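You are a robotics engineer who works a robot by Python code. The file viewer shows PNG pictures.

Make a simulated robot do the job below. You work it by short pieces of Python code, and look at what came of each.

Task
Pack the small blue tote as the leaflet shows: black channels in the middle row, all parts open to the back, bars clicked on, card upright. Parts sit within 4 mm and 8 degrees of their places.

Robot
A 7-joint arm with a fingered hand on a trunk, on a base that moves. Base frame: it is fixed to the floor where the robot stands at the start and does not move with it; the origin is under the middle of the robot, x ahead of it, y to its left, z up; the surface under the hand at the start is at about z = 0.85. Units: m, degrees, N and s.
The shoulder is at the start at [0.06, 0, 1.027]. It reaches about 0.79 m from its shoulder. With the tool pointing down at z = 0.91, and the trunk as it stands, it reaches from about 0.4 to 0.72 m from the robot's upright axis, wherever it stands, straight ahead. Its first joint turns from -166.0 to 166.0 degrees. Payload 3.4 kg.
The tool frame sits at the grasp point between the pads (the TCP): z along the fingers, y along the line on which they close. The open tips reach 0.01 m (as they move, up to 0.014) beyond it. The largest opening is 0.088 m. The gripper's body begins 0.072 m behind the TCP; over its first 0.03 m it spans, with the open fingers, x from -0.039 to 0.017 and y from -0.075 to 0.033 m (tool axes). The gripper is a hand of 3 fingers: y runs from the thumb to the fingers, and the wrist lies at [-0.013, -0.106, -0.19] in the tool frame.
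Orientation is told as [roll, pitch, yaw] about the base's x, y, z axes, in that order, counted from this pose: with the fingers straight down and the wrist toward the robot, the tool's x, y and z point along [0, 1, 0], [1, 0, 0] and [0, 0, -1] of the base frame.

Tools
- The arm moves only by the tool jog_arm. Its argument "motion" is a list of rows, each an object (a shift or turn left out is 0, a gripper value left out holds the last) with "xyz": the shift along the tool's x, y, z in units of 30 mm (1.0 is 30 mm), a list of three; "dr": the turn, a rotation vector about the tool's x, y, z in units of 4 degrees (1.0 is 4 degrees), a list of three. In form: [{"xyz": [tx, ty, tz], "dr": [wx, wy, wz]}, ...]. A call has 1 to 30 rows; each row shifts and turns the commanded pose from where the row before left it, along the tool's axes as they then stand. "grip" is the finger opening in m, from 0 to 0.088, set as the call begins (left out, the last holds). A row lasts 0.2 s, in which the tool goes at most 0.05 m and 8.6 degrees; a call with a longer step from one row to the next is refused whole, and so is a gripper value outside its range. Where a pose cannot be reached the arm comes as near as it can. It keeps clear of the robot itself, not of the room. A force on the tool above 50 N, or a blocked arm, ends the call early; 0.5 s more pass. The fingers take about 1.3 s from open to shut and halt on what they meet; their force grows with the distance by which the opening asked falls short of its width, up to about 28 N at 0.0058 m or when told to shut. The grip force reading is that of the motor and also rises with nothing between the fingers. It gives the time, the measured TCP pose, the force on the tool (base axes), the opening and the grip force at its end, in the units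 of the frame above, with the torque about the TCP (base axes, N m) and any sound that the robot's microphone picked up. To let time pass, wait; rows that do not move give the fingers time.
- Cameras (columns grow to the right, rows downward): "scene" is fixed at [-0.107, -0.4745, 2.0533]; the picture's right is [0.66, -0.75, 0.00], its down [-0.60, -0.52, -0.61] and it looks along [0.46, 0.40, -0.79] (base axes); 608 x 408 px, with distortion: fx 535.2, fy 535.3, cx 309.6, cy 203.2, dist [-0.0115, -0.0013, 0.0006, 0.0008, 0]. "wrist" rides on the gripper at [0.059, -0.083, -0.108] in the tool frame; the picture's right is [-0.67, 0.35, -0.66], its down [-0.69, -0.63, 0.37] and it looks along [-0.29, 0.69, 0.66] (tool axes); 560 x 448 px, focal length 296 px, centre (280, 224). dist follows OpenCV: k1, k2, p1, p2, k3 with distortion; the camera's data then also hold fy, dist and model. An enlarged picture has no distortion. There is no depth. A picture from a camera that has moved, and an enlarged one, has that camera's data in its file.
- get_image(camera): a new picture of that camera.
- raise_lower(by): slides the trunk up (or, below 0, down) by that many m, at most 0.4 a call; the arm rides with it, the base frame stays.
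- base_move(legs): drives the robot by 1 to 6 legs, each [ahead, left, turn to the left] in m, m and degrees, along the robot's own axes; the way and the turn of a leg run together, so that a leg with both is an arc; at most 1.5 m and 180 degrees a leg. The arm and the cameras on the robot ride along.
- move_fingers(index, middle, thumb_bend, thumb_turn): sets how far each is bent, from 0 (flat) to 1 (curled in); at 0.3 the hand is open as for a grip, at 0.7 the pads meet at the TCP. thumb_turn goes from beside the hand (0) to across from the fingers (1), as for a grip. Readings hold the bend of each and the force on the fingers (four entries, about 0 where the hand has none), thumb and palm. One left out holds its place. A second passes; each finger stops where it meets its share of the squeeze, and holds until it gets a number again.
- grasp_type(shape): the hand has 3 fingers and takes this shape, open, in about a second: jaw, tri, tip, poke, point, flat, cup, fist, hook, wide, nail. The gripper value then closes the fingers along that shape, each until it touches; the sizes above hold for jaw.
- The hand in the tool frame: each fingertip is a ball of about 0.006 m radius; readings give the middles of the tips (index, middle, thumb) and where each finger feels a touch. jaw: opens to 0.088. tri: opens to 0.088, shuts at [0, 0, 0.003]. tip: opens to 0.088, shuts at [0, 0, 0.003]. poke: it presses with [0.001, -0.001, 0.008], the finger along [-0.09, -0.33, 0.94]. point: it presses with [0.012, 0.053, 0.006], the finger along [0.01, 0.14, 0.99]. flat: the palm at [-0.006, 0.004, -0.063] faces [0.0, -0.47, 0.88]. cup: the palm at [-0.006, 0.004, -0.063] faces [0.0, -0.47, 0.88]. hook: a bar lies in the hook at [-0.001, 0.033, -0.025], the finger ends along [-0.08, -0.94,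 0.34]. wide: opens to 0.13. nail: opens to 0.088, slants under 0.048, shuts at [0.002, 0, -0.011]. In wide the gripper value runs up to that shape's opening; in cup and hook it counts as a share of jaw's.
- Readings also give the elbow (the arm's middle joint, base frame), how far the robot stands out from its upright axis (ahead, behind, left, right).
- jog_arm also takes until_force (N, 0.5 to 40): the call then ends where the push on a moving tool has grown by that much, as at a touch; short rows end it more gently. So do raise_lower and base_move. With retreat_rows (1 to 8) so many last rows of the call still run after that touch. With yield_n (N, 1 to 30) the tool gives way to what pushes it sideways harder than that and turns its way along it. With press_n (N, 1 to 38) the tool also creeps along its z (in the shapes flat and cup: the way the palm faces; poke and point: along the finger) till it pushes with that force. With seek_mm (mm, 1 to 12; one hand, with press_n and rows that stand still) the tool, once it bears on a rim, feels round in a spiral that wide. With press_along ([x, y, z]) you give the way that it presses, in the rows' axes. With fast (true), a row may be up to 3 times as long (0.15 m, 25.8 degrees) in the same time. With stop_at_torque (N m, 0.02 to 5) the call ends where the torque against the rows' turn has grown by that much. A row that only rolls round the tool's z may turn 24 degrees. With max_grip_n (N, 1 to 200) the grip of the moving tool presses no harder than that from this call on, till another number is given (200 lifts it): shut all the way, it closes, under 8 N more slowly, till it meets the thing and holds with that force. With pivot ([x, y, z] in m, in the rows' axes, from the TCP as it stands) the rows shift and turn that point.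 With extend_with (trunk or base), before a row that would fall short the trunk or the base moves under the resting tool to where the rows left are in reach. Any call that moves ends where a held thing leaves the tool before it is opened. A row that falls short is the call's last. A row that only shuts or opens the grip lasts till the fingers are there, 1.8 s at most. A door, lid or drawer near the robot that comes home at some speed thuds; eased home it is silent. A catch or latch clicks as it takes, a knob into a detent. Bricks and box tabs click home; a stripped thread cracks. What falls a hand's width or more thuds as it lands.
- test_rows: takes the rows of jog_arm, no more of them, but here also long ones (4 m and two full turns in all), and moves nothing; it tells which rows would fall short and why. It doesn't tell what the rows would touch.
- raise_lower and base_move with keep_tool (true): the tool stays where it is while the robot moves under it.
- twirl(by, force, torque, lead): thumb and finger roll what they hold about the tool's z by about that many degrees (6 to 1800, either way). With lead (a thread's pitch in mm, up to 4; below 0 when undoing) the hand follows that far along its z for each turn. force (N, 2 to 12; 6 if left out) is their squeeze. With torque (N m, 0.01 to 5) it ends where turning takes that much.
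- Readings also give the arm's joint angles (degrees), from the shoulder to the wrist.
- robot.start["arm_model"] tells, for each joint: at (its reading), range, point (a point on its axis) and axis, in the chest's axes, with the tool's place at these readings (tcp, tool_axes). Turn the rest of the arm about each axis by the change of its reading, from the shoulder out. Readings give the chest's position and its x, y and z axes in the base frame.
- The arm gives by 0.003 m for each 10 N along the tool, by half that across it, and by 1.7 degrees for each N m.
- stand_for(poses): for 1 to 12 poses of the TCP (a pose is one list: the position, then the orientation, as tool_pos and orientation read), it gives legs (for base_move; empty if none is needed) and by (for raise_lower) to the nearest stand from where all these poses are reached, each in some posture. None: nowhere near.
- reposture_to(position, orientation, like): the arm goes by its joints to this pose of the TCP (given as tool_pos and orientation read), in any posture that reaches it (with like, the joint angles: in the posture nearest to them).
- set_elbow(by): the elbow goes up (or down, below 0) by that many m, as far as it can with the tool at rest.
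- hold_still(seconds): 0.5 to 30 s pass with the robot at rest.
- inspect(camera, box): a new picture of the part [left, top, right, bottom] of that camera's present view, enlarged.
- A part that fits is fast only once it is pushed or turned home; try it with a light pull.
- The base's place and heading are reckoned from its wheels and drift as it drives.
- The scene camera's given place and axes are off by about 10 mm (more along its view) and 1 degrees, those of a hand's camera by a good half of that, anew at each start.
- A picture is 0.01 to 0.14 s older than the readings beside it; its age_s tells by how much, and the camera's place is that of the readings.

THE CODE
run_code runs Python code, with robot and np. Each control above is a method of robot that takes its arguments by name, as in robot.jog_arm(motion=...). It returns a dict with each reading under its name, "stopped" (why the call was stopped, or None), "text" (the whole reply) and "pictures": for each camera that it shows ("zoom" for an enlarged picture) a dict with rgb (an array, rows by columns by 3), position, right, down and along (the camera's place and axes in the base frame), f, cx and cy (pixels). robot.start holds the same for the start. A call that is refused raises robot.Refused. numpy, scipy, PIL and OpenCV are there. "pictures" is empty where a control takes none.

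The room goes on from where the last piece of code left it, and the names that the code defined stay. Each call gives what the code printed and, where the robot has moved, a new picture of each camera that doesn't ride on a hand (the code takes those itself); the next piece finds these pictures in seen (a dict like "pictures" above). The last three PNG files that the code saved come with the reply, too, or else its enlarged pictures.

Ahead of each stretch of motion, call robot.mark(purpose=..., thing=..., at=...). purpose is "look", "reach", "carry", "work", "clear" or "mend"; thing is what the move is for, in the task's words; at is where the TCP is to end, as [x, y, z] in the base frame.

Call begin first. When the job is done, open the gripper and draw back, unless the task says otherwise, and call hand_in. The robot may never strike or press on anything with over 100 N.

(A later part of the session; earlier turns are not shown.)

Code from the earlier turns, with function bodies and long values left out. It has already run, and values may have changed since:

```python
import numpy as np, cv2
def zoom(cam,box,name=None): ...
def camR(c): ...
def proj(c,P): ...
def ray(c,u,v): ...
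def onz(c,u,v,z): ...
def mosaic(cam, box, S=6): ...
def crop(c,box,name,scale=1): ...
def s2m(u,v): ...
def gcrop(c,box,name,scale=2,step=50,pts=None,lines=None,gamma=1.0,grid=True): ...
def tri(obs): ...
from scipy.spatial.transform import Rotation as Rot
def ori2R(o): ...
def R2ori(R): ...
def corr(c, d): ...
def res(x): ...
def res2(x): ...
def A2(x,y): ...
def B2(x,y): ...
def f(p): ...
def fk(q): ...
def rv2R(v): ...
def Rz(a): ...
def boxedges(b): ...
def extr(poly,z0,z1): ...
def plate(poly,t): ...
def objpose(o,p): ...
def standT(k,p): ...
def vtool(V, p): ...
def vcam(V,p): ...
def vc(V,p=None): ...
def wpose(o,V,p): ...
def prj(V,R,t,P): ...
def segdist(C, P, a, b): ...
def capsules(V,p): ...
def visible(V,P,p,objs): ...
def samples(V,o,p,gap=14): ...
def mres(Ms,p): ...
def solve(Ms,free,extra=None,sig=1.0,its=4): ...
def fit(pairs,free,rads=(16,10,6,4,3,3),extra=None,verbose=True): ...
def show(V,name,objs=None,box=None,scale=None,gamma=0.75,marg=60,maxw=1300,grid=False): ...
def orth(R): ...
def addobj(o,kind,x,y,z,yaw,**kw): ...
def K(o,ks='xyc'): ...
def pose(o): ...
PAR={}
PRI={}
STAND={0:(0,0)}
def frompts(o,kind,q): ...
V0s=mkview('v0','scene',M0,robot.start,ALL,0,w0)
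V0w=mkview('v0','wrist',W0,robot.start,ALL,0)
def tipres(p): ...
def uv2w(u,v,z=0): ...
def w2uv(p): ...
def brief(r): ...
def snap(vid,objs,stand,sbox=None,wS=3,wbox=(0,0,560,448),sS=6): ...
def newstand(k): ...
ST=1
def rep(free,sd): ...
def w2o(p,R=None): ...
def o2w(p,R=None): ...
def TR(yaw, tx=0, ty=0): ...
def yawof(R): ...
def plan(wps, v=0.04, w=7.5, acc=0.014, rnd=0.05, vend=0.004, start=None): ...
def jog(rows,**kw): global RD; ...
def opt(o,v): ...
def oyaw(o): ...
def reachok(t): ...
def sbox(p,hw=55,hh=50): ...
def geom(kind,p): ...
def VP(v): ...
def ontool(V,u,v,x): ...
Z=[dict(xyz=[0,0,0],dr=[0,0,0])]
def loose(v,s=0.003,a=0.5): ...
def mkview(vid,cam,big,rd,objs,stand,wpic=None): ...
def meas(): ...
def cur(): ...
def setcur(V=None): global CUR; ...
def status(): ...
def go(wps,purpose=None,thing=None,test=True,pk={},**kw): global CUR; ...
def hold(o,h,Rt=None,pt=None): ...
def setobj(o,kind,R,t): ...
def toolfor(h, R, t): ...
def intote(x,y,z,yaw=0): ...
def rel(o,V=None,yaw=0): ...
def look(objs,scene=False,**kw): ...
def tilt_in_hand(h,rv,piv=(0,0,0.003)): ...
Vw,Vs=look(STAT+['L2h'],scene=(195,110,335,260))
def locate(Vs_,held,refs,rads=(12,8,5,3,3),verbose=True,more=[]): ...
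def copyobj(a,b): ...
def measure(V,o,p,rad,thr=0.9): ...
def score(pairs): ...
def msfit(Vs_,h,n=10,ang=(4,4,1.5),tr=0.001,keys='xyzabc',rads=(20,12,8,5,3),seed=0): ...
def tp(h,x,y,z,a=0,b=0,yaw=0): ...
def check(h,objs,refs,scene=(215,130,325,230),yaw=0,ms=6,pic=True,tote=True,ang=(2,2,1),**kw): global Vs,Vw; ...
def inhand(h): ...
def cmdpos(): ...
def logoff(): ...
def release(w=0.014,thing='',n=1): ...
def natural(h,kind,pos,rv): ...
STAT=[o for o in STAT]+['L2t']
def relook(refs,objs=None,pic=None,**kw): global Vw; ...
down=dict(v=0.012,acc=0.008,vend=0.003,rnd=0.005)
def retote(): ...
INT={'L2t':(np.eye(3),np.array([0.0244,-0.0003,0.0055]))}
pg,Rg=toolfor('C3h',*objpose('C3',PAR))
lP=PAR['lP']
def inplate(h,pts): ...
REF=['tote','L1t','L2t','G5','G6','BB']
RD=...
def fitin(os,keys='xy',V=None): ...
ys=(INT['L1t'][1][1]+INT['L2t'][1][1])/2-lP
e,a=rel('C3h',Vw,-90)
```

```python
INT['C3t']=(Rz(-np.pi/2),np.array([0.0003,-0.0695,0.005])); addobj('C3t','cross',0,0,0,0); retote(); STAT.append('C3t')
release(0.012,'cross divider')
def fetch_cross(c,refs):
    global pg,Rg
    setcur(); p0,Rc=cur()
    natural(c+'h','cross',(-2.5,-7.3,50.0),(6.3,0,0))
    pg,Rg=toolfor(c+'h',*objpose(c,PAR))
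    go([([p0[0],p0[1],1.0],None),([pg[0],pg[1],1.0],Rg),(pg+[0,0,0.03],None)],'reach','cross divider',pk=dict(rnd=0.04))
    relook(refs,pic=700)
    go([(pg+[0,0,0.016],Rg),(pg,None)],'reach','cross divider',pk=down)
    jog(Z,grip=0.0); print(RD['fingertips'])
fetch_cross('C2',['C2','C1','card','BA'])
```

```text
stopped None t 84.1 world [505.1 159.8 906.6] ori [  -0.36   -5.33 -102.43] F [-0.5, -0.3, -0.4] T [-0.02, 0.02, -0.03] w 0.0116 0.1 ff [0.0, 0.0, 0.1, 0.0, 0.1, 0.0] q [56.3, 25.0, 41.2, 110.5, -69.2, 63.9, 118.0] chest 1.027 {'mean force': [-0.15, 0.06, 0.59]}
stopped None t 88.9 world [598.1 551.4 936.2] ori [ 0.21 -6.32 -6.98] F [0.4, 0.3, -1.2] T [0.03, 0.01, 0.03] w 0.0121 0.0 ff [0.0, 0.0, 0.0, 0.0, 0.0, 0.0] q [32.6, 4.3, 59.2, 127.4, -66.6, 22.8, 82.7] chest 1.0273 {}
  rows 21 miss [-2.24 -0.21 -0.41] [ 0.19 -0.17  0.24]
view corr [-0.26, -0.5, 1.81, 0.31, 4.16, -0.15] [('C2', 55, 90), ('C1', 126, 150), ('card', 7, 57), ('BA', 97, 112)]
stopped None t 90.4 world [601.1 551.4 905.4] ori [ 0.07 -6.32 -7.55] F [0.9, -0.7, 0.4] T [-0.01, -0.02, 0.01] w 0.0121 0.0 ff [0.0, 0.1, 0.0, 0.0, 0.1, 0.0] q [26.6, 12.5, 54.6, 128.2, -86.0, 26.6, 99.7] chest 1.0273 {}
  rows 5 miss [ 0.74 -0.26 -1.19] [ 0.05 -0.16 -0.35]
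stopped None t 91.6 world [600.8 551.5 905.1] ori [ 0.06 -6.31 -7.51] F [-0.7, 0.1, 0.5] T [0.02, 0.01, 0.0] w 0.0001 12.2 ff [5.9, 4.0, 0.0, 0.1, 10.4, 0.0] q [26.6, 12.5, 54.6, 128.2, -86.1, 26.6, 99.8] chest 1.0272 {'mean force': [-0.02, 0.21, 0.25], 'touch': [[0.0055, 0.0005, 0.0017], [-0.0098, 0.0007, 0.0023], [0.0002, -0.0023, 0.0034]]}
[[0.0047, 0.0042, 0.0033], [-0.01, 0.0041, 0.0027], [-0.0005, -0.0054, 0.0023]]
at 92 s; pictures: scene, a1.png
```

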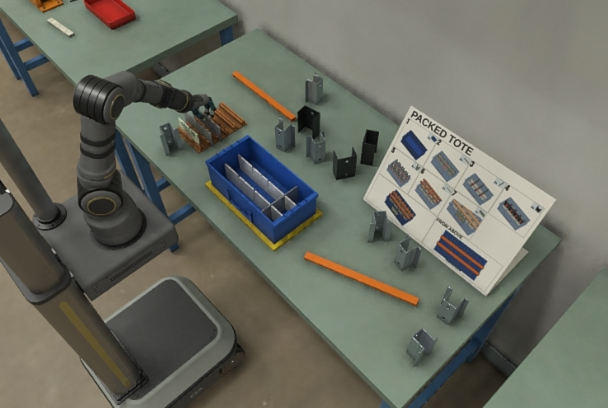

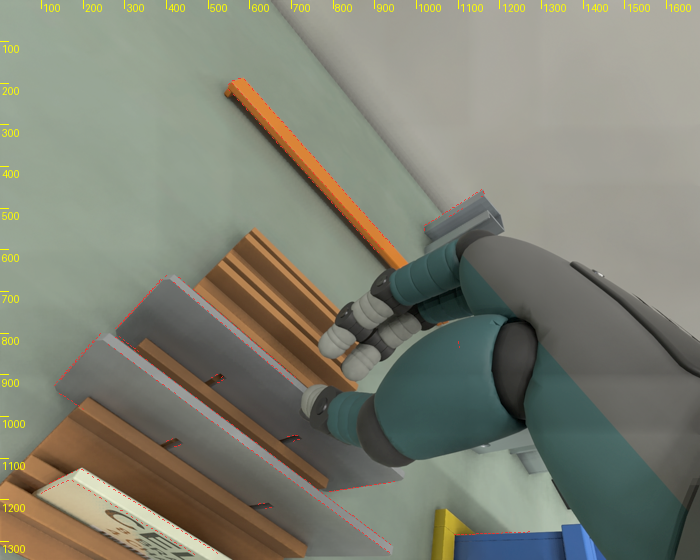

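```python
PAR['C1.z']-=0.0018
def carry_cross(c,y):
    setcur(); p0,Rc=cur(); STAT.remove(c)
    ph,Rh=tp(c+'h',0,y,0.107,yaw=-90+10)
    go([(p0+[0,0,0.035],None),([p0[0],p0[1],1.035],None),([ph[0],ph[1],1.035],Rh),(ph,None)],'carry','cross divider',pk=dict(acc=0.009,rnd=[0.01,0.04,0.04]))
    check(c+'h',STAT,REF,ms=16,yaw=-90,pic=True,ang=(3,2,7)); print(inhand(c+'h'))
REF=['tote','L1t','L2t','C3t','G5','G6','BB']
carry_cross('C2',-0.0005)
```

```text
stopped None t 96.0 world [ 512.   224.8 1009.6] ori [  0.1   -6.25 -86.91] F [-0.3, 0.4, -0.5] T [-0.01, -0.01, 0.01] w 0.0001 11.8 ff [6.7, 4.8, 0.0, 0.1, 11.4, 0.0] q [68.9, -1.2, 56.3, 115.7, -48.0, 56.7, 92.5] chest 1.027 {'touch': [[0.0039, 0.0015, 0.0031], [-0.0078, 0.0017, 0.0029], [0.0002, -0.0017, 0.0033]]}
  rows 20 miss [ 0.16 -2.14  1.87] [ 0.04 -0.09  0.22]
tote moved [ 0.04 -0.01  0.05]
msfit C2h [(150, 247), (205, 245), (150, 247), (150, 247), (150, 247), (150, 247), (150, 247), (205, 245), (205, 245), (205, 245), (205, 245), (142, 242), (205, 245), (142, 242), (205, 245), (205, 245)]
view corr [-0.52, -0.81, -0.07, -2.01, -0.39, 0.43]
scores [('tote', 150, 164), ('L1t', 60, 88), ('L2t', 98, 135), ('C3t', 2, 5), ('G5', 70, 95), ('G6', 44, 58), ('BB', 52, 58), ('C2h', 148, 177)] scene [59, 66]
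in tote [  0.74  -2.67 109.04] [ 1.75 -0.34  7.88]
(array([-1.68, -8.  , 49.68]), array([8.09, 0.26, 2.34]))
at 96 s; pictures: scene, a1.png
```

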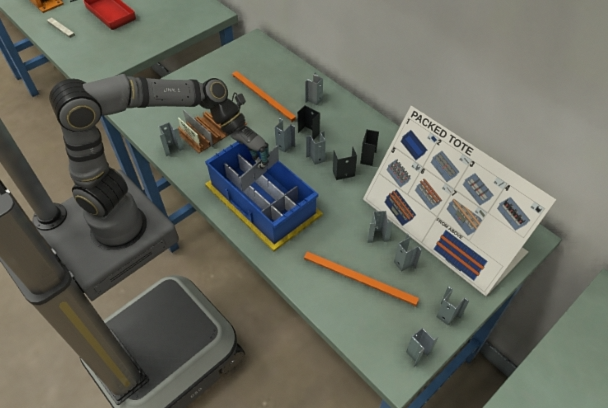

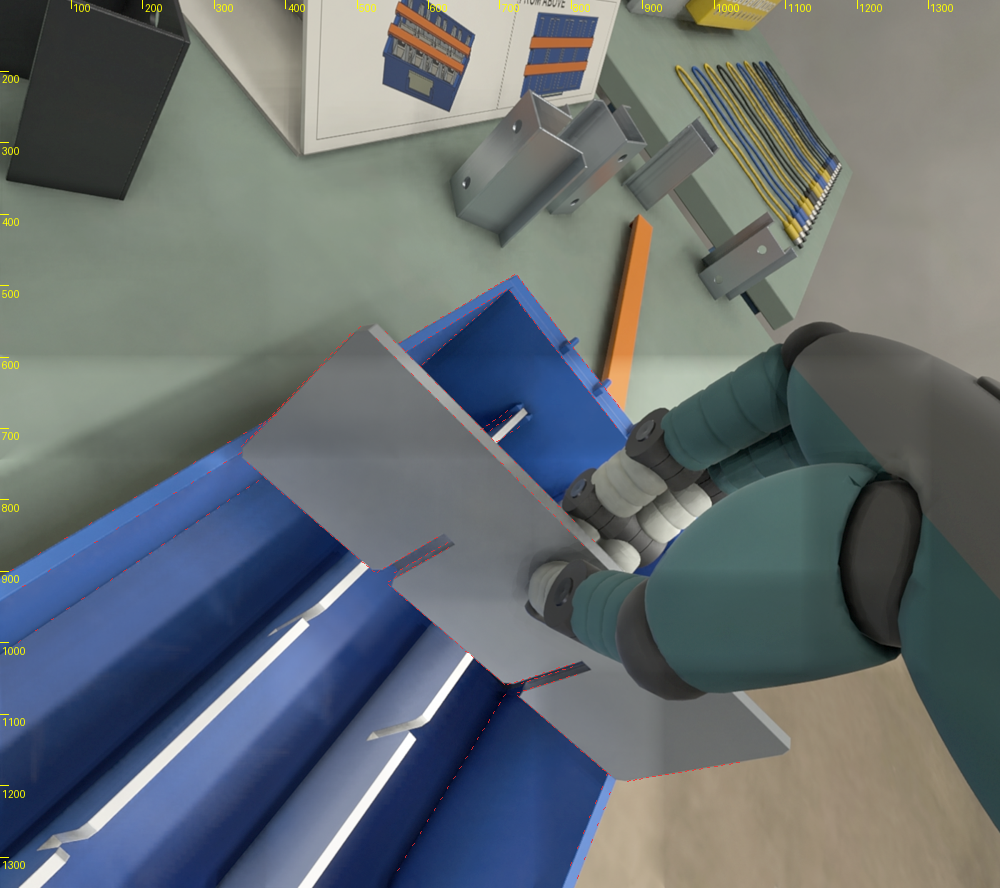

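```python
mid=dict(v=0.005,w=2.5,acc=0.004,rnd=0.002,vend=0.003)
def enter_cross(h,y):
    go([tp(h,0,y,0.103,yaw=-90+11),tp(h,0,y,0.092,yaw=-90+11),tp(h,0,y,0.072,yaw=-90+7)],'carry','cross divider',pk=mid,until_force=3)
    check(h,STAT,REF,ms=10,yaw=-90,pic=False,ang=(2,2,5)); print(inhand(h))
def seat_cross(h,y):
    go([tp(h,0.0002,y,0.068,yaw=-90),tp(h,0.0002,y,0.039,yaw=-90)],'carry','cross divider',pk=mid,until_force=4)
    check(h,STAT,REF,ms=6,yaw=-90,pic=False); print(inhand(h))
    e,a=rel(h,Vw,-90)
    if not RD['stopped'] and abs(e[1]/1000-y)<0.002 and abs(a[2])<2.5 and abs(a[1])<1.5:
        go([tp(h,0,y,0.036,yaw=-90),tp(h,-0.0003,y,0.002,yaw=-90)],'carry','cross divider',pk=dict(v=0.005,w=2.5,acc=0.004,rnd=0.001,vend=0.002),until_force=5)
        check(h,STAT,REF,ms=6,yaw=-90,pic=False); print(inhand(h))
    show(Vw,'a1.png',objs=['tote',h],box=(0,300,1400,1344),maxw=900)
retote(); fitin(['L1t','L2t'],'xy')
ym=(INT['L1t'][1][1]+INT['L2t'][1][1])/2
enter_cross('C2h',ym)
e,a=rel('C2h',Vw,-90)
if not RD['stopped'] and abs(e[0])<1.5 and abs(a[1])<1.5: seat_cross('C2h',ym)
```

```text
L1t [-24.21  -0.11   5.7 ] [-0.  0.  0.]
L2t [24.68 -0.32  5.54] [-0.  0.  0.]
stopped None t 98.3 world [512.  231.6 971.7] ori [ -0.65  -8.27 -87.77] F [-0.6, -0.2, -0.8] T [0.05, 0.0, 0.01] w 0.0001 11.7 ff [6.7, 4.8, 0.1, 0.0, 11.6, 0.0] q [69.9, 6.6, 62.5, 119.9, -60.6, 59.8, 106.8] chest 1.0266 {'touch': [[0.0049, 0.0003, 0.0033], [-0.0073, 0.0009, 0.0024], [0.0002, -0.003, 0.0021]]}
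  rows 9 miss [ 0.6   3.58 -0.85] [-0.21  0.21 -0.11]
tote moved [0.   0.   0.01]
msfit C2h [(203, 239), (203, 239), (203, 239), (145, 240), (203, 239), (203, 239), (203, 239), (203, 239), (203, 239), (203, 239)]
view corr [0.12, -0.82, -0.08, -0.64, 0.07, 1.18]
scores [('tote', 176, 193), ('L1t', 55, 80), ('L2t', 114, 148), ('C3t', 19, 38), ('G5', 71, 101), ('G6', 40, 53), ('BB', 39, 45), ('C2h', 146, 177)] scene [58, 62]
in tote [ 0.14  2.21 71.09] [-0.5  0.3  6.6]
(array([-1.79, -7.86, 49.69]), array([7.86, 0.11, 2.68]))
stopped None t 100.7 world [511.5 227.9 941.5] ori [ -0.23  -8.07 -94.2 ] F [-0.2, 0.0, 0.4] T [-0.04, 0.02, -0.01] w 0.0001 12.4 ff [6.7, 4.9, 0.1, 0.0, 11.6, 0.1] q [63.1, 16.2, 58.2, 118.9, -67.4, 66.7, 118.5] chest 1.0266 {'touch': [[0.0054, 0.0008, 0.0035], [-0.0079, 0.0017, 0.0023], [-0.0003, -0.0016, 0.0026]]}
  rows 10 miss [0.06 0.16 1.98] [-0.24 -0.05  0.15]
tote moved [ 0.02 -0.01  0.  ]
msfit C2h [(159, 201), (159, 201), (160, 201), (159, 201), (159, 201), (159, 201)]
view corr [-0.12, -0.46, -0.59, 1.07, 0.6, -2.08]
scores [('tote', 182, 210), ('L1t', 55, 79), ('L2t', 117, 158), ('C3t', 42, 52), ('G5', 86, 117), ('G6', 49, 60), ('BB', 28, 36), ('C2h', 115, 153)] scene [44, 48]
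in tote [ 0.   -0.8  40.35] [-0.28 -0.05  0.24]
(array([-1.97, -7.76, 49.75]), array([7.75, 0.13, 2.49]))
stopped stopped in row 9: the force on the tool changed by as much as was asked; the commanded pose now lies on the row's line, as far along as the tool got t 103.3 world [511.2 226.7 906. ] ori [ -0.16  -7.27 -94.78] F [0.5, -0.3, 1.9] T [0.03, 0.01, 0.0] w 0.0001 11.7 ff [6.3, 5.2, 0.0, 0.1, 11.4, 0.0] q [59.1, 21.9, 54.1, 120.3, -72.8, 66.3, 125.0] chest 1.0266 {'touch': [[0.0056, 0.0011, 0.0031], [-0.0077, -0.0001, 0.0032], [-0.0004, -0.0023, 0.003]], 'stopped in row 9': "the force on the tool changed by as much as was asked; the commanded pose now lies on the row's line, as far along as the tool got"}
  rows 9 miss [-0.   -1.07  3.48] [ 0.44 -0.18 -0.21]
tote moved [ 0.    0.   -0.01]
msfit C2h [(107, 132), (107, 132), (107, 132), (107, 132), (107, 132), (107, 132)]
view corr [-0.04, 0.81, -0.69, -1.81, 0.28, -0.49]
scores [('tote', 156, 193), ('L1t', 25, 43), ('L2t', 124, 186), ('C3t', 33, 85), ('G5', 62, 93), ('G6', 34, 47), ('BB', 1, 4), ('C2h', 76, 101)] scene [30, 31]
in tote [-0.12 -0.88  4.78] [-0.73 -0.04 -0.44]
(array([-1.91, -7.03, 49.85]), array([6.67, 0.02, 2.69]))
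at 103 s; pictures: scene, a1.png
```

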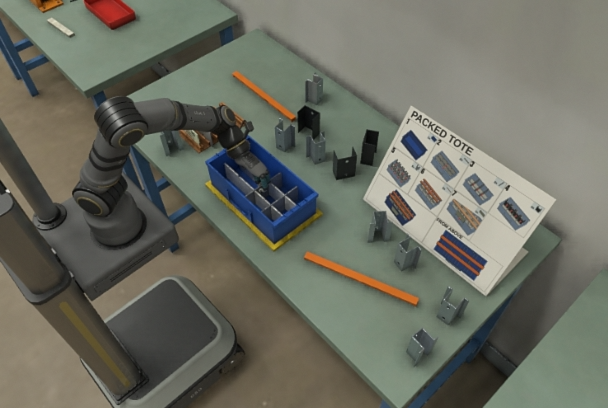

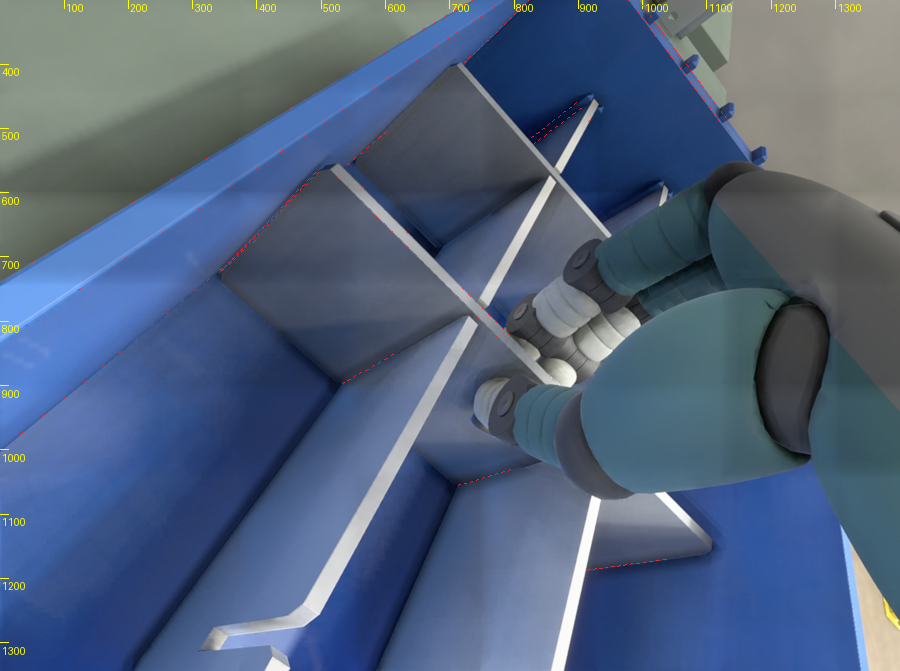

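```python
INT['C2t']=(Rz(-np.pi/2),np.array([0.0,-0.0005,0.005])); addobj('C2t','cross',0,0,0,0); retote(); STAT.append('C2t')
release(0.012,'cross divider')
fetch_cross('C1',['C1','BA','tote'])
assert RD['grip_force']>8
REF=['tote','L1t','L2t','C3t','C2t','G5','G6','K2','G4']
carry_cross('C1',ym+lP)
gcrop(Vw,(0,0,900,600),'a2.png',1.6,gamma=0.6,grid=False)
```

```text
stopped None t 104.4 world [510.7 227.4 904.8] ori [ -0.2   -7.27 -94.81] F [0.5, -0.4, 0.6] T [0.0, 0.03, -0.01] w 0.0107 0.1 ff [0.0, 0.1, 0.1, 0.0, 0.0, 0.1] q [59.1, 22.0, 54.1, 120.4, -72.9, 66.3, 125.1] chest 1.0266 {'mean force': [0.12, 0.09, 0.97]}
stopped None t 108.9 world [570.4 555.1 930.5] ori [-0.45 -5.85 -7.24] F [0.1, -1.2, -0.4] T [0.0, 0.0, 0.01] w 0.0109 0.1 ff [0.0, 0.0, 0.0, 0.0, 0.1, 0.0] q [50.3, -7.1, 76.8, 132.8, -51.5, 16.6, 75.1] chest 1.0265 {}
  rows 20 miss [ 1.79 -0.37 -4.37] [-0.41  0.33 -0.1 ]
view corr [-0.21, 0.53, 0.78, -0.09, -1.31, 0.26] [('C1', 82, 91), ('BA', 95, 112), ('tote', 0, 0)]
stopped None t 110.2 world [569.3 555.8 906.2] ori [ 0.02 -6.3  -7.25] F [-0.1, -0.1, -0.3] T [-0.03, -0.01, -0.01] w 0.0109 0.0 ff [0.0, 0.0, 0.0, 0.1, 0.0, 0.0] q [72.3, -11.8, 98.2, 134.9, -60.4, 10.3, 87.7] chest 1.0268 {}
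  rows 4 miss [0.65 0.26 1.36] [-0.   -0.18 -0.06]
stopped None t 111.4 world [569.  555.8 906.3] ori [ 0.02 -6.29 -7.22] F [0.5, -0.4, 0.5] T [0.02, 0.0, -0.01] w 0.0 12.0 ff [6.1, 4.4, 0.0, 0.0, 10.6, 0.0] q [72.1, -11.8, 98.1, 134.9, -60.4, 10.3, 87.7] chest 1.0268 {'mean force': [0.1, -0.07, 0.16], 'touch': [[0.0049, 0.0011, 0.0029], [-0.0099, 0.001, 0.0038], [0.0002, -0.0022, 0.0033]]}
[[0.0056, 0.0051, 0.0031], [-0.0103, 0.0054, 0.003], [0.0001, -0.0058, 0.0011]]
stopped None t 116.0 world [ 520.6  294.8 1007. ] ori [ -0.02  -6.23 -87.02] F [0.2, 0.3, -0.2] T [0.01, -0.01, -0.02] w 0.0 11.6 ff [6.7, 4.2, 0.0, 0.0, 11.0, 0.0] q [52.5, -2.6, 51.9, 117.4, -46.0, 64.2, 100.9] chest 1.0268 {'touch': [[0.0062, 0.0008, 0.0027], [-0.009, 0.0014, 0.0027], [0.0001, -0.0018, 0.0033]]}
  rows 20 miss [ 0.2  -0.87 -0.71] [0.05 0.02 0.04]
tote moved [0.   0.   0.01]
msfit C1h [(213, 247), (213, 247), (213, 247), (148, 242), (213, 247), (148, 242), (148, 242), (213, 247), (213, 247), (213, 247), (213, 247), (146, 239), (213, 247), (146, 239), (213, 247), (213, 247)]
view corr [-0.11, -0.35, -0.43, -1.7, 1.34, -0.54]
scores [('tote', 187, 240), ('L1t', 58, 86), ('L2t', 94, 126), ('C3t', 33, 44), ('C2t', 1, 1), ('G5', 63, 88), ('G6', 35, 48), ('K2', 95, 128), ('G4', 86, 111), ('C1h', 147, 175)] scene [66, 72]
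in tote [  1.16  67.27 105.32] [ 0.34 -1.09  8.11]
(array([-1.55, -7.  , 50.58]), array([6.59, 1.11, 1.96]))
at 116 s; pictures: scene, a1.png, a2.png
```

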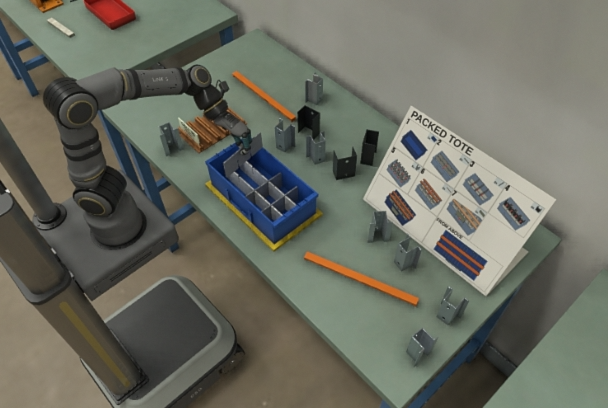

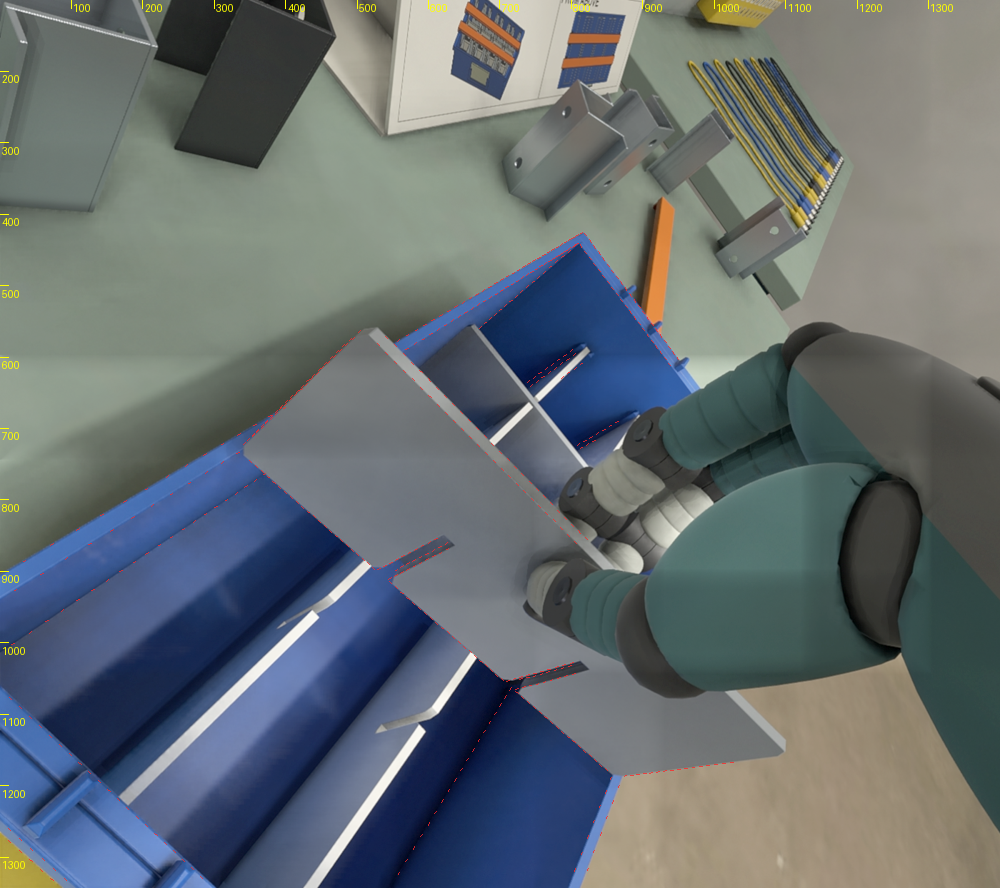

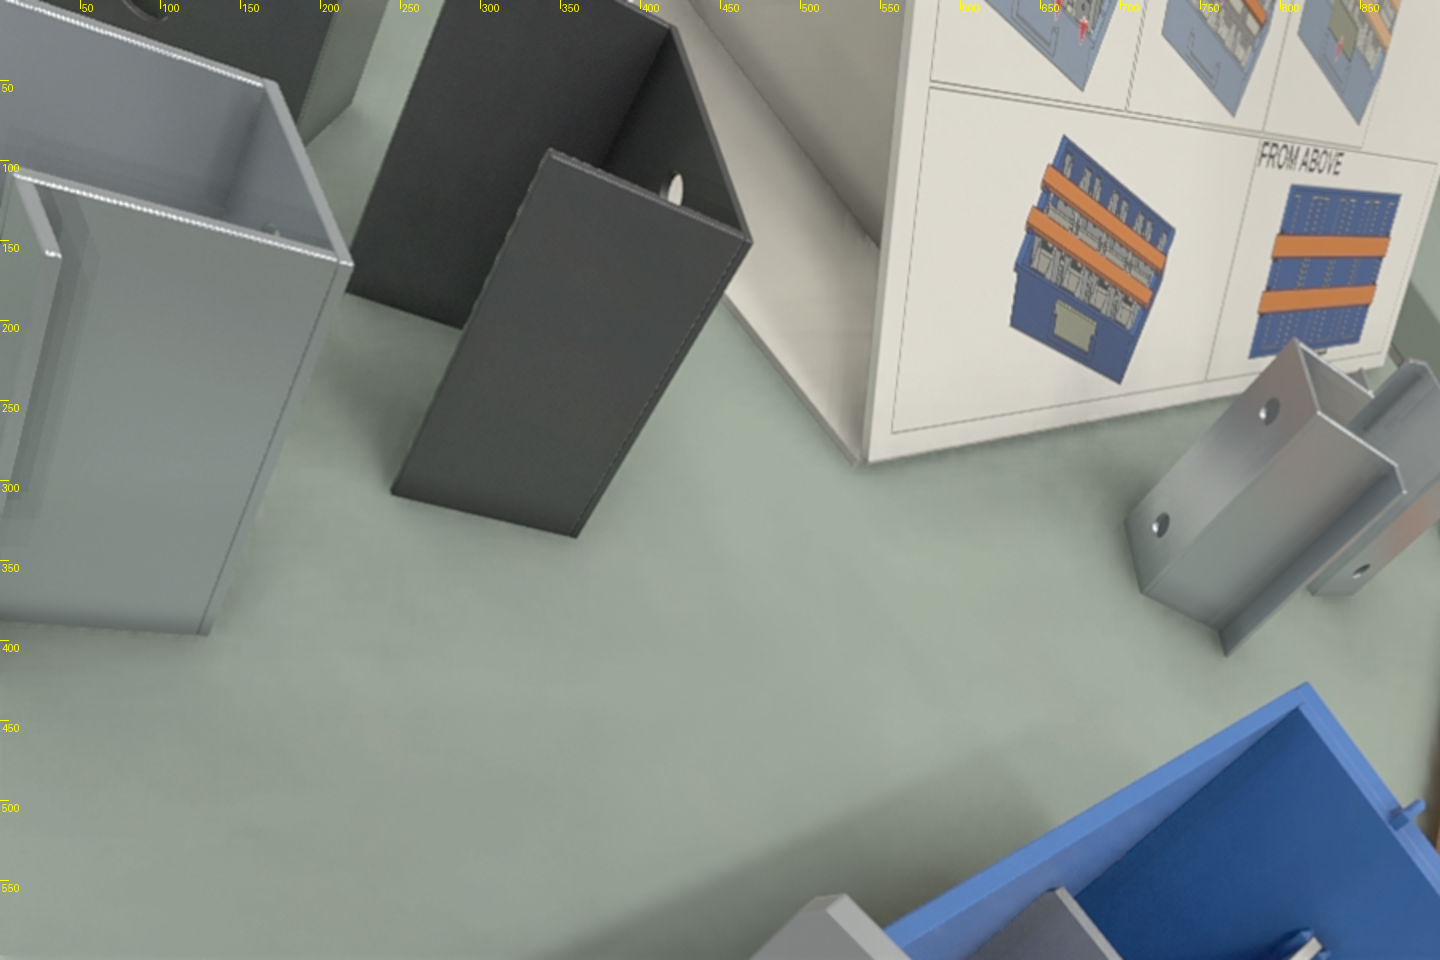

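```python
retote(); fitin(['L1t','L2t'],'xy')
yl=(INT['L1t'][1][1]+INT['L2t'][1][1])/2+lP
enter_cross('C1h',yl)
e,a=rel('C1h',Vw,-90)
if not RD['stopped'] and abs(e[0])<1.5 and abs(a[1])<1.5: seat_cross('C1h',yl)
```

```text
L1t [-24.3   -0.24   5.7 ] [-0.  0. -0.]
L2t [24.62 -0.35  5.54] [-0.  0. -0.]
stopped None t 118.2 world [520.3 297.8 974.6] ori [ -0.93  -6.3  -87.71] F [-0.7, -0.5, 0.5] T [0.05, 0.0, 0.0] w 0.0 12.1 ff [6.8, 4.7, 0.1, 0.0, 11.7, 0.0] q [50.6, 3.1, 52.7, 119.9, -52.1, 64.8, 109.1] chest 1.0268 {'touch': [[0.0063, 0.0012, 0.0008], [-0.0097, 0.0012, 0.003], [-0.0001, -0.0018, 0.0031]]}
  rows 9 miss [-0.21  1.68  1.32] [ 0.26 -0.29  0.36]
tote moved [ 0.   -0.01 -0.01]
msfit C1h [(212, 240), (212, 240), (212, 240), (144, 233), (212, 240), (212, 240), (212, 240), (212, 240), (212, 240), (212, 240)]
view corr [-0.38, -0.33, -0.46, -2.7, 1.13, 0.4]
scores [('tote', 215, 266), ('L1t', 57, 82), ('L2t', 90, 123), ('C3t', 35, 69), ('C2t', 30, 40), ('G5', 67, 92), ('G6', 37, 47), ('K2', 58, 77), ('G4', 46, 62), ('C1h', 147, 173)] scene [64, 67]
in tote [-0.44 69.1  72.86] [-0.84 -0.72  7.21]
(array([-1.56, -6.1 , 50.67]), array([5.59, 1.52, 2.17]))
stopped None t 120.6 world [521.4 295.4 940. ] ori [ -1.87  -5.33 -94.9 ] F [0.0, -0.5, 0.2] T [0.03, -0.04, 0.01] w 0.0 12.2 ff [6.9, 4.9, 0.0, 0.1, 11.6, 0.0] q [48.9, 15.0, 53.8, 117.4, -58.3, 72.3, 120.9] chest 1.0263 {'touch': [[0.0064, 0.0014, 0.0028], [-0.0087, 0.0014, 0.0032], [0.0, -0.0019, 0.0029]]}
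  rows 10 miss [ 0.53 -0.38 -0.18] [ 0.23  0.22 -0.1 ]
tote moved [0.01 0.02 0.  ]
msfit C1h [(152, 195), (150, 192), (150, 193), (152, 195), (152, 195), (151, 195)]
view corr [-0.21, 0.19, -0.32, -0.85, 1.14, 0.35]
scores [('tote', 222, 297), ('L1t', 62, 83), ('L2t', 102, 144), ('C3t', 45, 68), ('C2t', 35, 54), ('G5', 66, 95), ('G6', 38, 52), ('K2', 23, 31), ('G4', 12, 18), ('C1h', 109, 149)] scene [42, 46]
in tote [ 0.49 68.54 38.62] [ 0.04  0.15 -0.01]
(array([-1.34, -6.02, 50.57]), array([5.48, 1.68, 2.1 ]))
stopped stopped in row 9: the force on the tool changed by as much as was asked; the commanded pose now lies on the row's line, as far along as the tool got t 123.1 world [520.9 296.2 904.7] ori [ -1.4   -5.68 -94.98] F [-0.9, 0.4, 1.3] T [-0.01, -0.03, 0.0] w 0.0004 11.5 ff [7.1, 5.4, 0.1, 0.0, 13.0, 0.0] q [45.4, 20.0, 50.7, 119.8, -63.7, 70.8, 128.0] chest 1.0263 {'touch': [[0.007, 0.0009, 0.002], [-0.0078, 0.0008, 0.0033], [0.0001, -0.0028, 0.0016]], 'stopped in row 9': "the force on the tool changed by as much as was asked; the commanded pose now lies on the row's line, as far along as the tool got"}
  rows 9 miss [0.61 0.36 1.66] [-0.28 -0.37 -0.07]
tote moved [0. 0. 0.]
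msfit C1h [(96, 133), (95, 133), (96, 133), (69, 128), (96, 133), (95, 133)]
view corr [-0.76, -0.42, 0.66, -1.31, 1.76, 0.76]
scores [('tote', 208, 270), ('L1t', 26, 45), ('L2t', 128, 155), ('C3t', 37, 60), ('C2t', 56, 83), ('G5', 53, 78), ('G6', 24, 34), ('K2', 4, 5), ('G4', 9, 11), ('C1h', 68, 104)] scene [28, 29]
in tote [-0.07 68.    4.83] [-0.57 -0.06 -0.83]
(array([-1.26, -5.69, 50.07]), array([5.24, 1.39, 2.9 ]))
at 123 s; pictures: scene, a1.png
```

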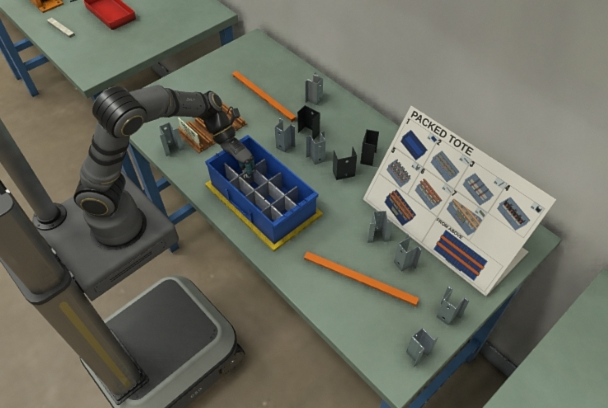

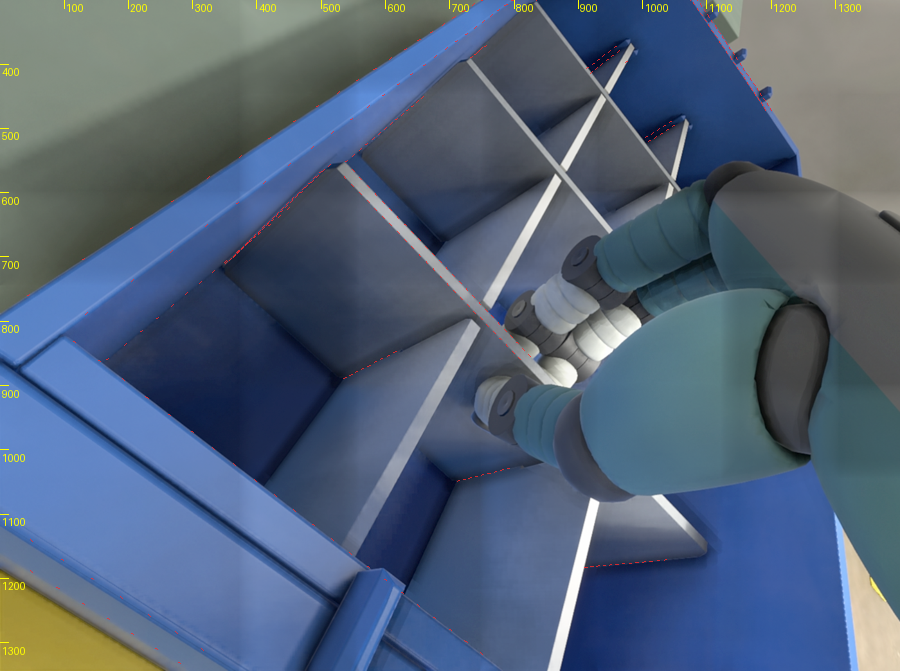

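```python
INT['C1t']=(Rz(-np.pi/2),np.array([0.0,0.0683,0.005])); addobj('C1t','cross',0,0,0,0); retote(); STAT.append('C1t')
TY=PAR['tote.c']; TYd=np.degrees(TY)
for o in ['tote','K1','K2','K3']+['G%d'%i for i in range(1,9)]+['BA','BB','card']:
    print(o,w2uv(objpose(o,PAR)[1])[:2].round(3),round(oyaw(o)-TYd,1))
print('shoulder',w2uv(o2w(np.array(RD['chest position'])+np.array(RD['chest axes']).T@[0.0606,0,0])))
def longrows(wps):
    p,R=cur(); rows=[]
    for q,Q in wps:
        Q=R if Q is None else Q; q=np.array(q,float)
        rows.append(dict(xyz=list(R.T@(q-p)/0.03),dr=list(np.degrees(Rot.from_matrix(R.T@Q).as_rotvec())/4))); p,R=q,Q
    return rows
def U(u,v,z,psi,tx=0,ty=0): return uv2w(u,v,z),TR(psi+TYd,tx,ty)
print(R2ori(TR(0,-6,0)))
p0,Rc=cur()
base=[(p0+[0,0,0.1],None),U(0.72,0.40,1.0,-45),U(0.77,0.397,0.97,11,-3),U(0.77,0.397,0.93,11,-3),U(0.75,0.397,1.05,11,-3)]
for sgn in(1,-1):
  for v in(0.19,0.396):
    print(sgn,v,robot.test_rows(motion=longrows(base+[U(0.6,0.35,1.05,sgn*90),U(0.459,v,1.05,sgn*179.9,-3),U(0.459,v,0.935,sgn*179.9,-3)]))['text'])
```

```text
tote [0.477 0.29 ] 0.0
K1 [0.752 0.395] -169.3
K2 [0.715 0.203] 62.7
K3 [0.813 0.196] -58.0
G1 [0.4  0.63] -101.4
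G2 [0.871 0.494] 101.0
G3 [0.658 0.405] 11.6
G4 [0.698 0.299] 69.8
G5 [ 0.624 -0.016] -129.1
G6 [ 0.612 -0.12 ] -12.2
G7 [ 0.577 -0.289] 5.0
G8 [ 0.451 -0.302] -94.1
BA [0.752 0.62 ] -0.1
BB [ 0.493 -0.077] 21.0
card [0.462 0.619] -0.1
shoulder [0.125  0.4738 1.0264]
[ 0. -6.  0.]
1 0.19 would fall short: row 6, 7, 8 (row 6: the arm is stretched; short by 0.022 m and 12.0 degrees; another posture of the arm reaches the last pose; with extend_with the robot looks for a place from which the rows are in reach)
fingertips at the last pose, as now bent (base frame): [[0.473, 0.129, 0.932], [0.476, 0.144, 0.932], [0.485, 0.133, 0.932]]
1 0.396 would fall short: row 6, 7, 8 (row 6: the arm is stretched; short by 0.022 m and 12.0 degrees; another posture of the arm reaches the last pose; with extend_with the robot looks for a place from which the rows are in reach)
fingertips at the last pose, as now bent (base frame): [[0.499, 0.334, 0.933], [0.502, 0.348, 0.933], [0.511, 0.337, 0.933]]
-1 0.19 would fall short: row 7, 8 (row 7: joint 6 at its end (1 is at the shoulder); short by 0.049 m and 20.0 degrees; another posture of the arm reaches the last pose; with extend_with the robot looks for a place from which the rows are in reach)
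fingertips at the last pose, as now bent (base frame): [[0.473, 0.129, 0.932], [0.476, 0.144, 0.932], [0.485, 0.133, 0.932]]
-1 0.396 would fall short: row 7 (row 7: joint 6 at its end (1 is at the shoulder); short by 0.036 m and 23.0 degrees; another posture of the arm reaches the last pose; with extend_with the robot looks for a place from which the rows are in reach)
fingertips at the last pose, as now bent (base frame): [[0.499, 0.334, 0.933], [0.502, 0.348, 0.933], [0.511, 0.337, 0.933]]
at 123 s; pictures: scene
```

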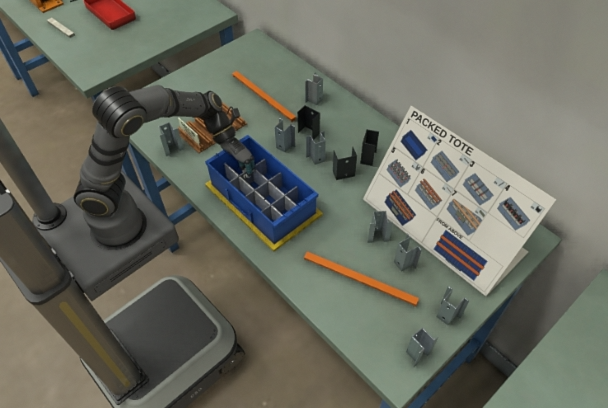

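```python
release(0.012,'cross divider')
setcur(); p0,Rc=cur()
go([(p0+[0,0,0.07],None),U(0.53,0.40,1.0,-79)],'clear','cross divider',pk=dict(rnd=0.02))
def shoulder(): return w2uv(o2w(np.array(RD['chest position'])+np.array(RD['chest axes']).T@[0.0606,0,0]))
NST=[1]
def drive(du,dv,purpose,thing,turn=0):
    global RD,ST
    h=np.radians(RD['robot x, y, heading'][2]); d=standT(ST,PAR)[0].T@uv2w(du,dv); l=Rz(-h).__matmul__(d)
    robot.mark(purpose=purpose,thing=thing,at=[round(float(a),4) for a in np.array(RD['tool_pos'])+d])
    Rs,ts=standT(ST,PAR); old=ST
    RD=robot.base_move(legs=[[float(l[0]),float(l[1]),turn]])
    NST[0]+=1; ST=NST[0]; newstand(ST); c=np.array([*STAND[ST],0]); t=Rs@c+ts-c
    PAR['s%d.x'%ST],PAR['s%d.y'%ST],PAR['s%d.z'%ST]=t; PAR['s%d.c'%ST]=PAR['s%d.c'%old]
    for k,sg in zip('xyzc',(.008,.008,.0007,.012)): PRI['s%d.%s'%(ST,k)]=(PAR['s%d.%s'%(ST,k)],sg)
    setcur(); status(); print('shoulder',shoulder(),RD['robot x, y, heading'])
def trunk(by,purpose,thing,**kw):
    global RD
    robot.mark(purpose=purpose,thing=thing,at=[round(float(a),4) for a in np.array(RD['tool_pos'])+[0,0,0 if kw.get('keep_tool') else by]])
    RD=robot.raise_lower(by=by,**kw); setcur(); status()
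s=shoulder(); drive(0.188-s[0],0.40-s[1],'reach','black channel')
trunk(0.07,'reach','black channel')
```

```text
stopped None t 124.5 world [521.2 296.  904.2] ori [ -1.41  -5.67 -94.97] F [0.5, 0.3, 0.4] T [-0.02, 0.0, -0.01] w 0.0124 0.2 ff [0.1, 0.0, 0.0, 0.1, 0.0, 0.0] q [45.4, 20.1, 50.6, 119.8, -63.8, 70.8, 128.1] chest 1.0263 {'mean force': [-0.03, -0.12, 0.76]}
stopped None t 126.4 world [ 573.3  331.9 1001.7] ori [ -0.17   0.24 -85.97] F [0.2, 0.5, 0.3] T [-0.01, -0.02, 0.01] w 0.0129 0.1 ff [0.0, 0.0, 0.0, 0.1, 0.0, 0.0] q [45.6, 13.8, 55.0, 103.9, -50.4, 74.5, 105.1] chest 1.0263 {}
  rows 7 miss [-1.89  0.15  1.74] [0.23 0.18 0.1 ]
stopped None t 127.6 world [ 625.8  247.9 1001.5] ori [  0.07   0.22 -86.38] F [-0.6, 0.0, -0.8] T [-0.02, 0.01, 0.0] w 0.0129 0.0 ff [0.1, 0.0, 0.0, 0.0, 0.0, 0.0] q [45.6, 13.8, 55.0, 103.8, -50.4, 74.5, 105.1] chest 1.0262 {}
shoulder [0.1887 0.3989 1.0263] [0.1746, 0.3801, -6.8]
stopped None t 129.1 world [ 625.5  247.4 1070.4] ori [ -0.16   0.27 -86.48] F [0.1, -0.3, -0.1] T [0.0, 0.0, 0.02] w 0.0129 0.0 ff [0.1, 0.0, 0.0, 0.0, 0.0, 0.1] q [45.7, 13.9, 55.2, 103.9, -50.5, 74.5, 105.1] chest 1.0956 {}
at 129 s; pictures: scene
```

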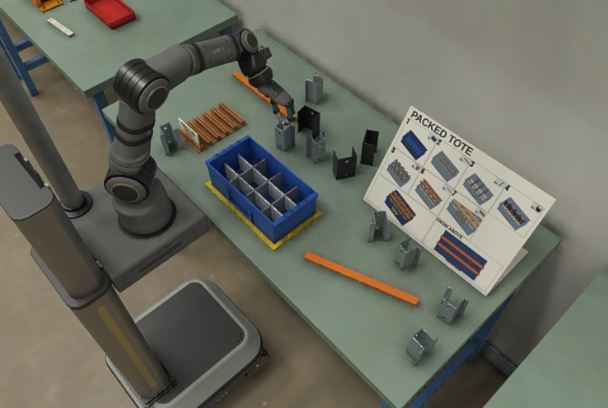

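```python
go([U(0.749,0.395,1.01,-79.3)],'reach','black channel',grip=0.076,max_grip_n=20)
def restand(refs,objs=None,rads=(40,30,20,12,8,5,3),pic=1400):
    global Vw
    Vw,=look(objs or STAT); fit([(Vw,o) for o in refs],['s%d.%s'%(ST,k) for k in 'xyc'],rads=rads,verbose=False)
    fit([(Vw,o) for o in refs],['s%d.%s'%(ST,k) for k in 'xyc']+VP(Vw['id']),rads=(6,4,3),verbose=False); setcur(Vw)
    print('stand',[round(PAR['s%d.%s'%(ST,k)]*1000,2) for k in 'xyzc'],'view corr',[round(PAR[k]*1000,2) for k in VP(Vw['id'])],[(o,*[round(a) for a in score([(Vw,o)])]) for o in refs])
    if pic: show(Vw,'a1.png',box=(0,0,1680,1344),maxw=pic)
restand(['K1','K2','K3','G4','G3','G5'])
```

```text
stopped None t 131.5 world [ 793.2  299.4 1011. ] ori [ -0.05   0.09 -86.43] F [0.1, 0.8, -0.6] T [0.01, -0.01, -0.02] w 0.0762 0.1 ff [0.1, 0.1, 0.0, 0.1, 0.0, 0.0] q [6.9, 57.8, 40.4, 48.5, -69.6, 91.1, 104.0] chest 1.0956 {}
  rows 9 miss [ 1.27 -0.47  0.99] [ 0.08  0.05 -0.06]
stand [-0.95, -2.55, np.float64(0.03), 1.93] view corr [-0.01, 0.0, -0.41, 0.84, 0.71, 0.0] [('K1', 123, 154), ('K2', 24, 31), ('K3', 71, 90), ('G4', 95, 125), ('G3', 15, 19), ('G5', 0, 0)]
at 131 s; pictures: scene, a1.png
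```

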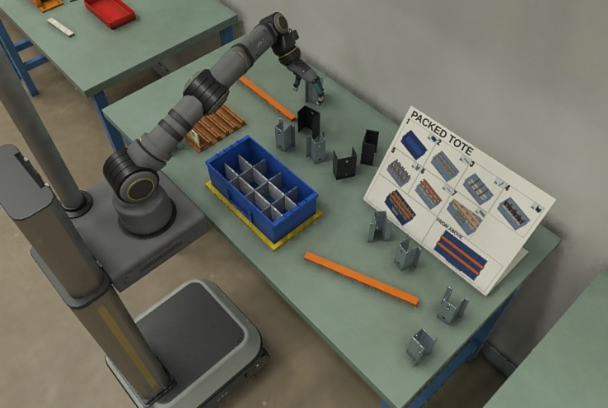

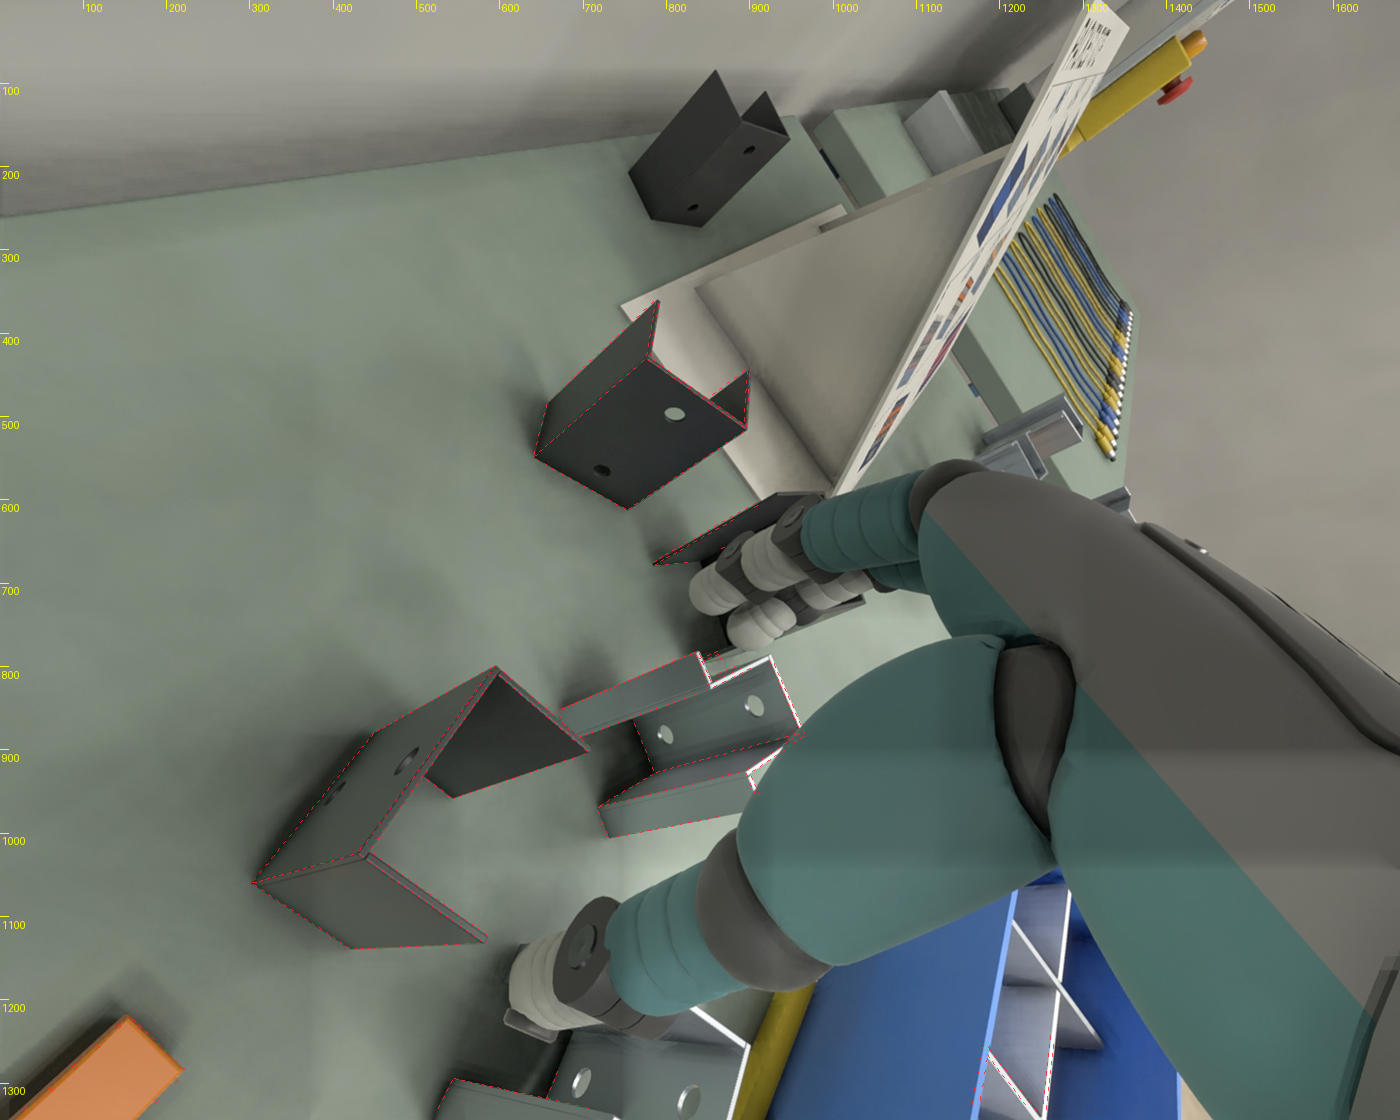

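```python
VK=Vw; c=vc(VK); zt=PAR['ztab']; A=1680/1400
q=[onz(c,x*A,y*A,zt+PAR['kH']) for x,y in[(715,70),(741,121),(789,139),(765,91)]]
print([w2uv(p).round(3) for p in q])
print([w2uv(onz(c,x*A,y*A,zt)).round(3) for x,y in[(629,173),(651,218),(701,227)]])
frompts('K4','chan',q); STAT.append('K4'); VK['objs'].append('K4')
msfit([VK],'K4',keys='xyc',ang=(0,0,4),tr=0.003); print(pose('K4'),w2uv(objpose('K4',PAR)[1]),oyaw('K4')-TYd)
for n,(x,y),z in[('baseBL',(621,306),zt+.003),('baseBR',(841,205),zt+.003),('gussetL',(696,287),zt+.003),('gussetR',(820,228),zt+.003),('tableBR',(794,116),zt),('back',(0,216),zt),('back',(650,131),zt)]: print(n,w2uv(onz(c,x*A,y*A,z)).round(3))
def onv(c,u,v,vv):
    o=w2uv(c['position']); d=w2uv(ray(c,u,v)); return o+d*(vv-o[1])/d[1]
print(onv(c,1003*A,151*A,0.013),onv(c,1097*A,0,0.095),onv(c,838*A,488*A,0.095))
print(w2uv(tri([(vc(V0s),1685,333),(vc(V0w),1189,445)])[0]))
show(VK,'a1.png',objs=['K4'],box=(650,0,1400,500),maxw=1400)
```

```text
[array([ 0.957, -0.006,  0.94 ]), array([0.923, 0.004, 0.94 ]), array([ 0.906, -0.049,  0.94 ]), array([ 0.941, -0.06 ,  0.94 ])]
[array([ 0.957, -0.008,  0.85 ]), array([0.923, 0.003, 0.85 ]), array([ 0.905, -0.05 ,  0.85 ])]
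msfit K4 [(58, 68), (58, 68), (58, 68), (58, 68), (58, 68), (58, 68), (58, 68), (58, 68), (58, 68), (58, 68)]
[ 920.95 -143.26    0.      0.      0.    -23.77] [ 0.9316 -0.0289  0.8502] -16.706044366922725
baseBL [0.876 0.097 0.853]
baseBR [ 0.878 -0.322  0.853]
gussetL [0.867 0.011 0.853]
gussetR [ 0.866 -0.24   0.853]
tableBR [ 0.981 -0.357  0.85 ]
back [0.985 0.351 0.85 ]
back [ 0.985 -0.07   0.85 ]
[0.8116 0.013  1.0505] [0.8325 0.095  1.1151] [0.7122 0.095  0.9025]
[0.8334 0.0967 1.1154]
at 131 s; pictures: a1.png
```

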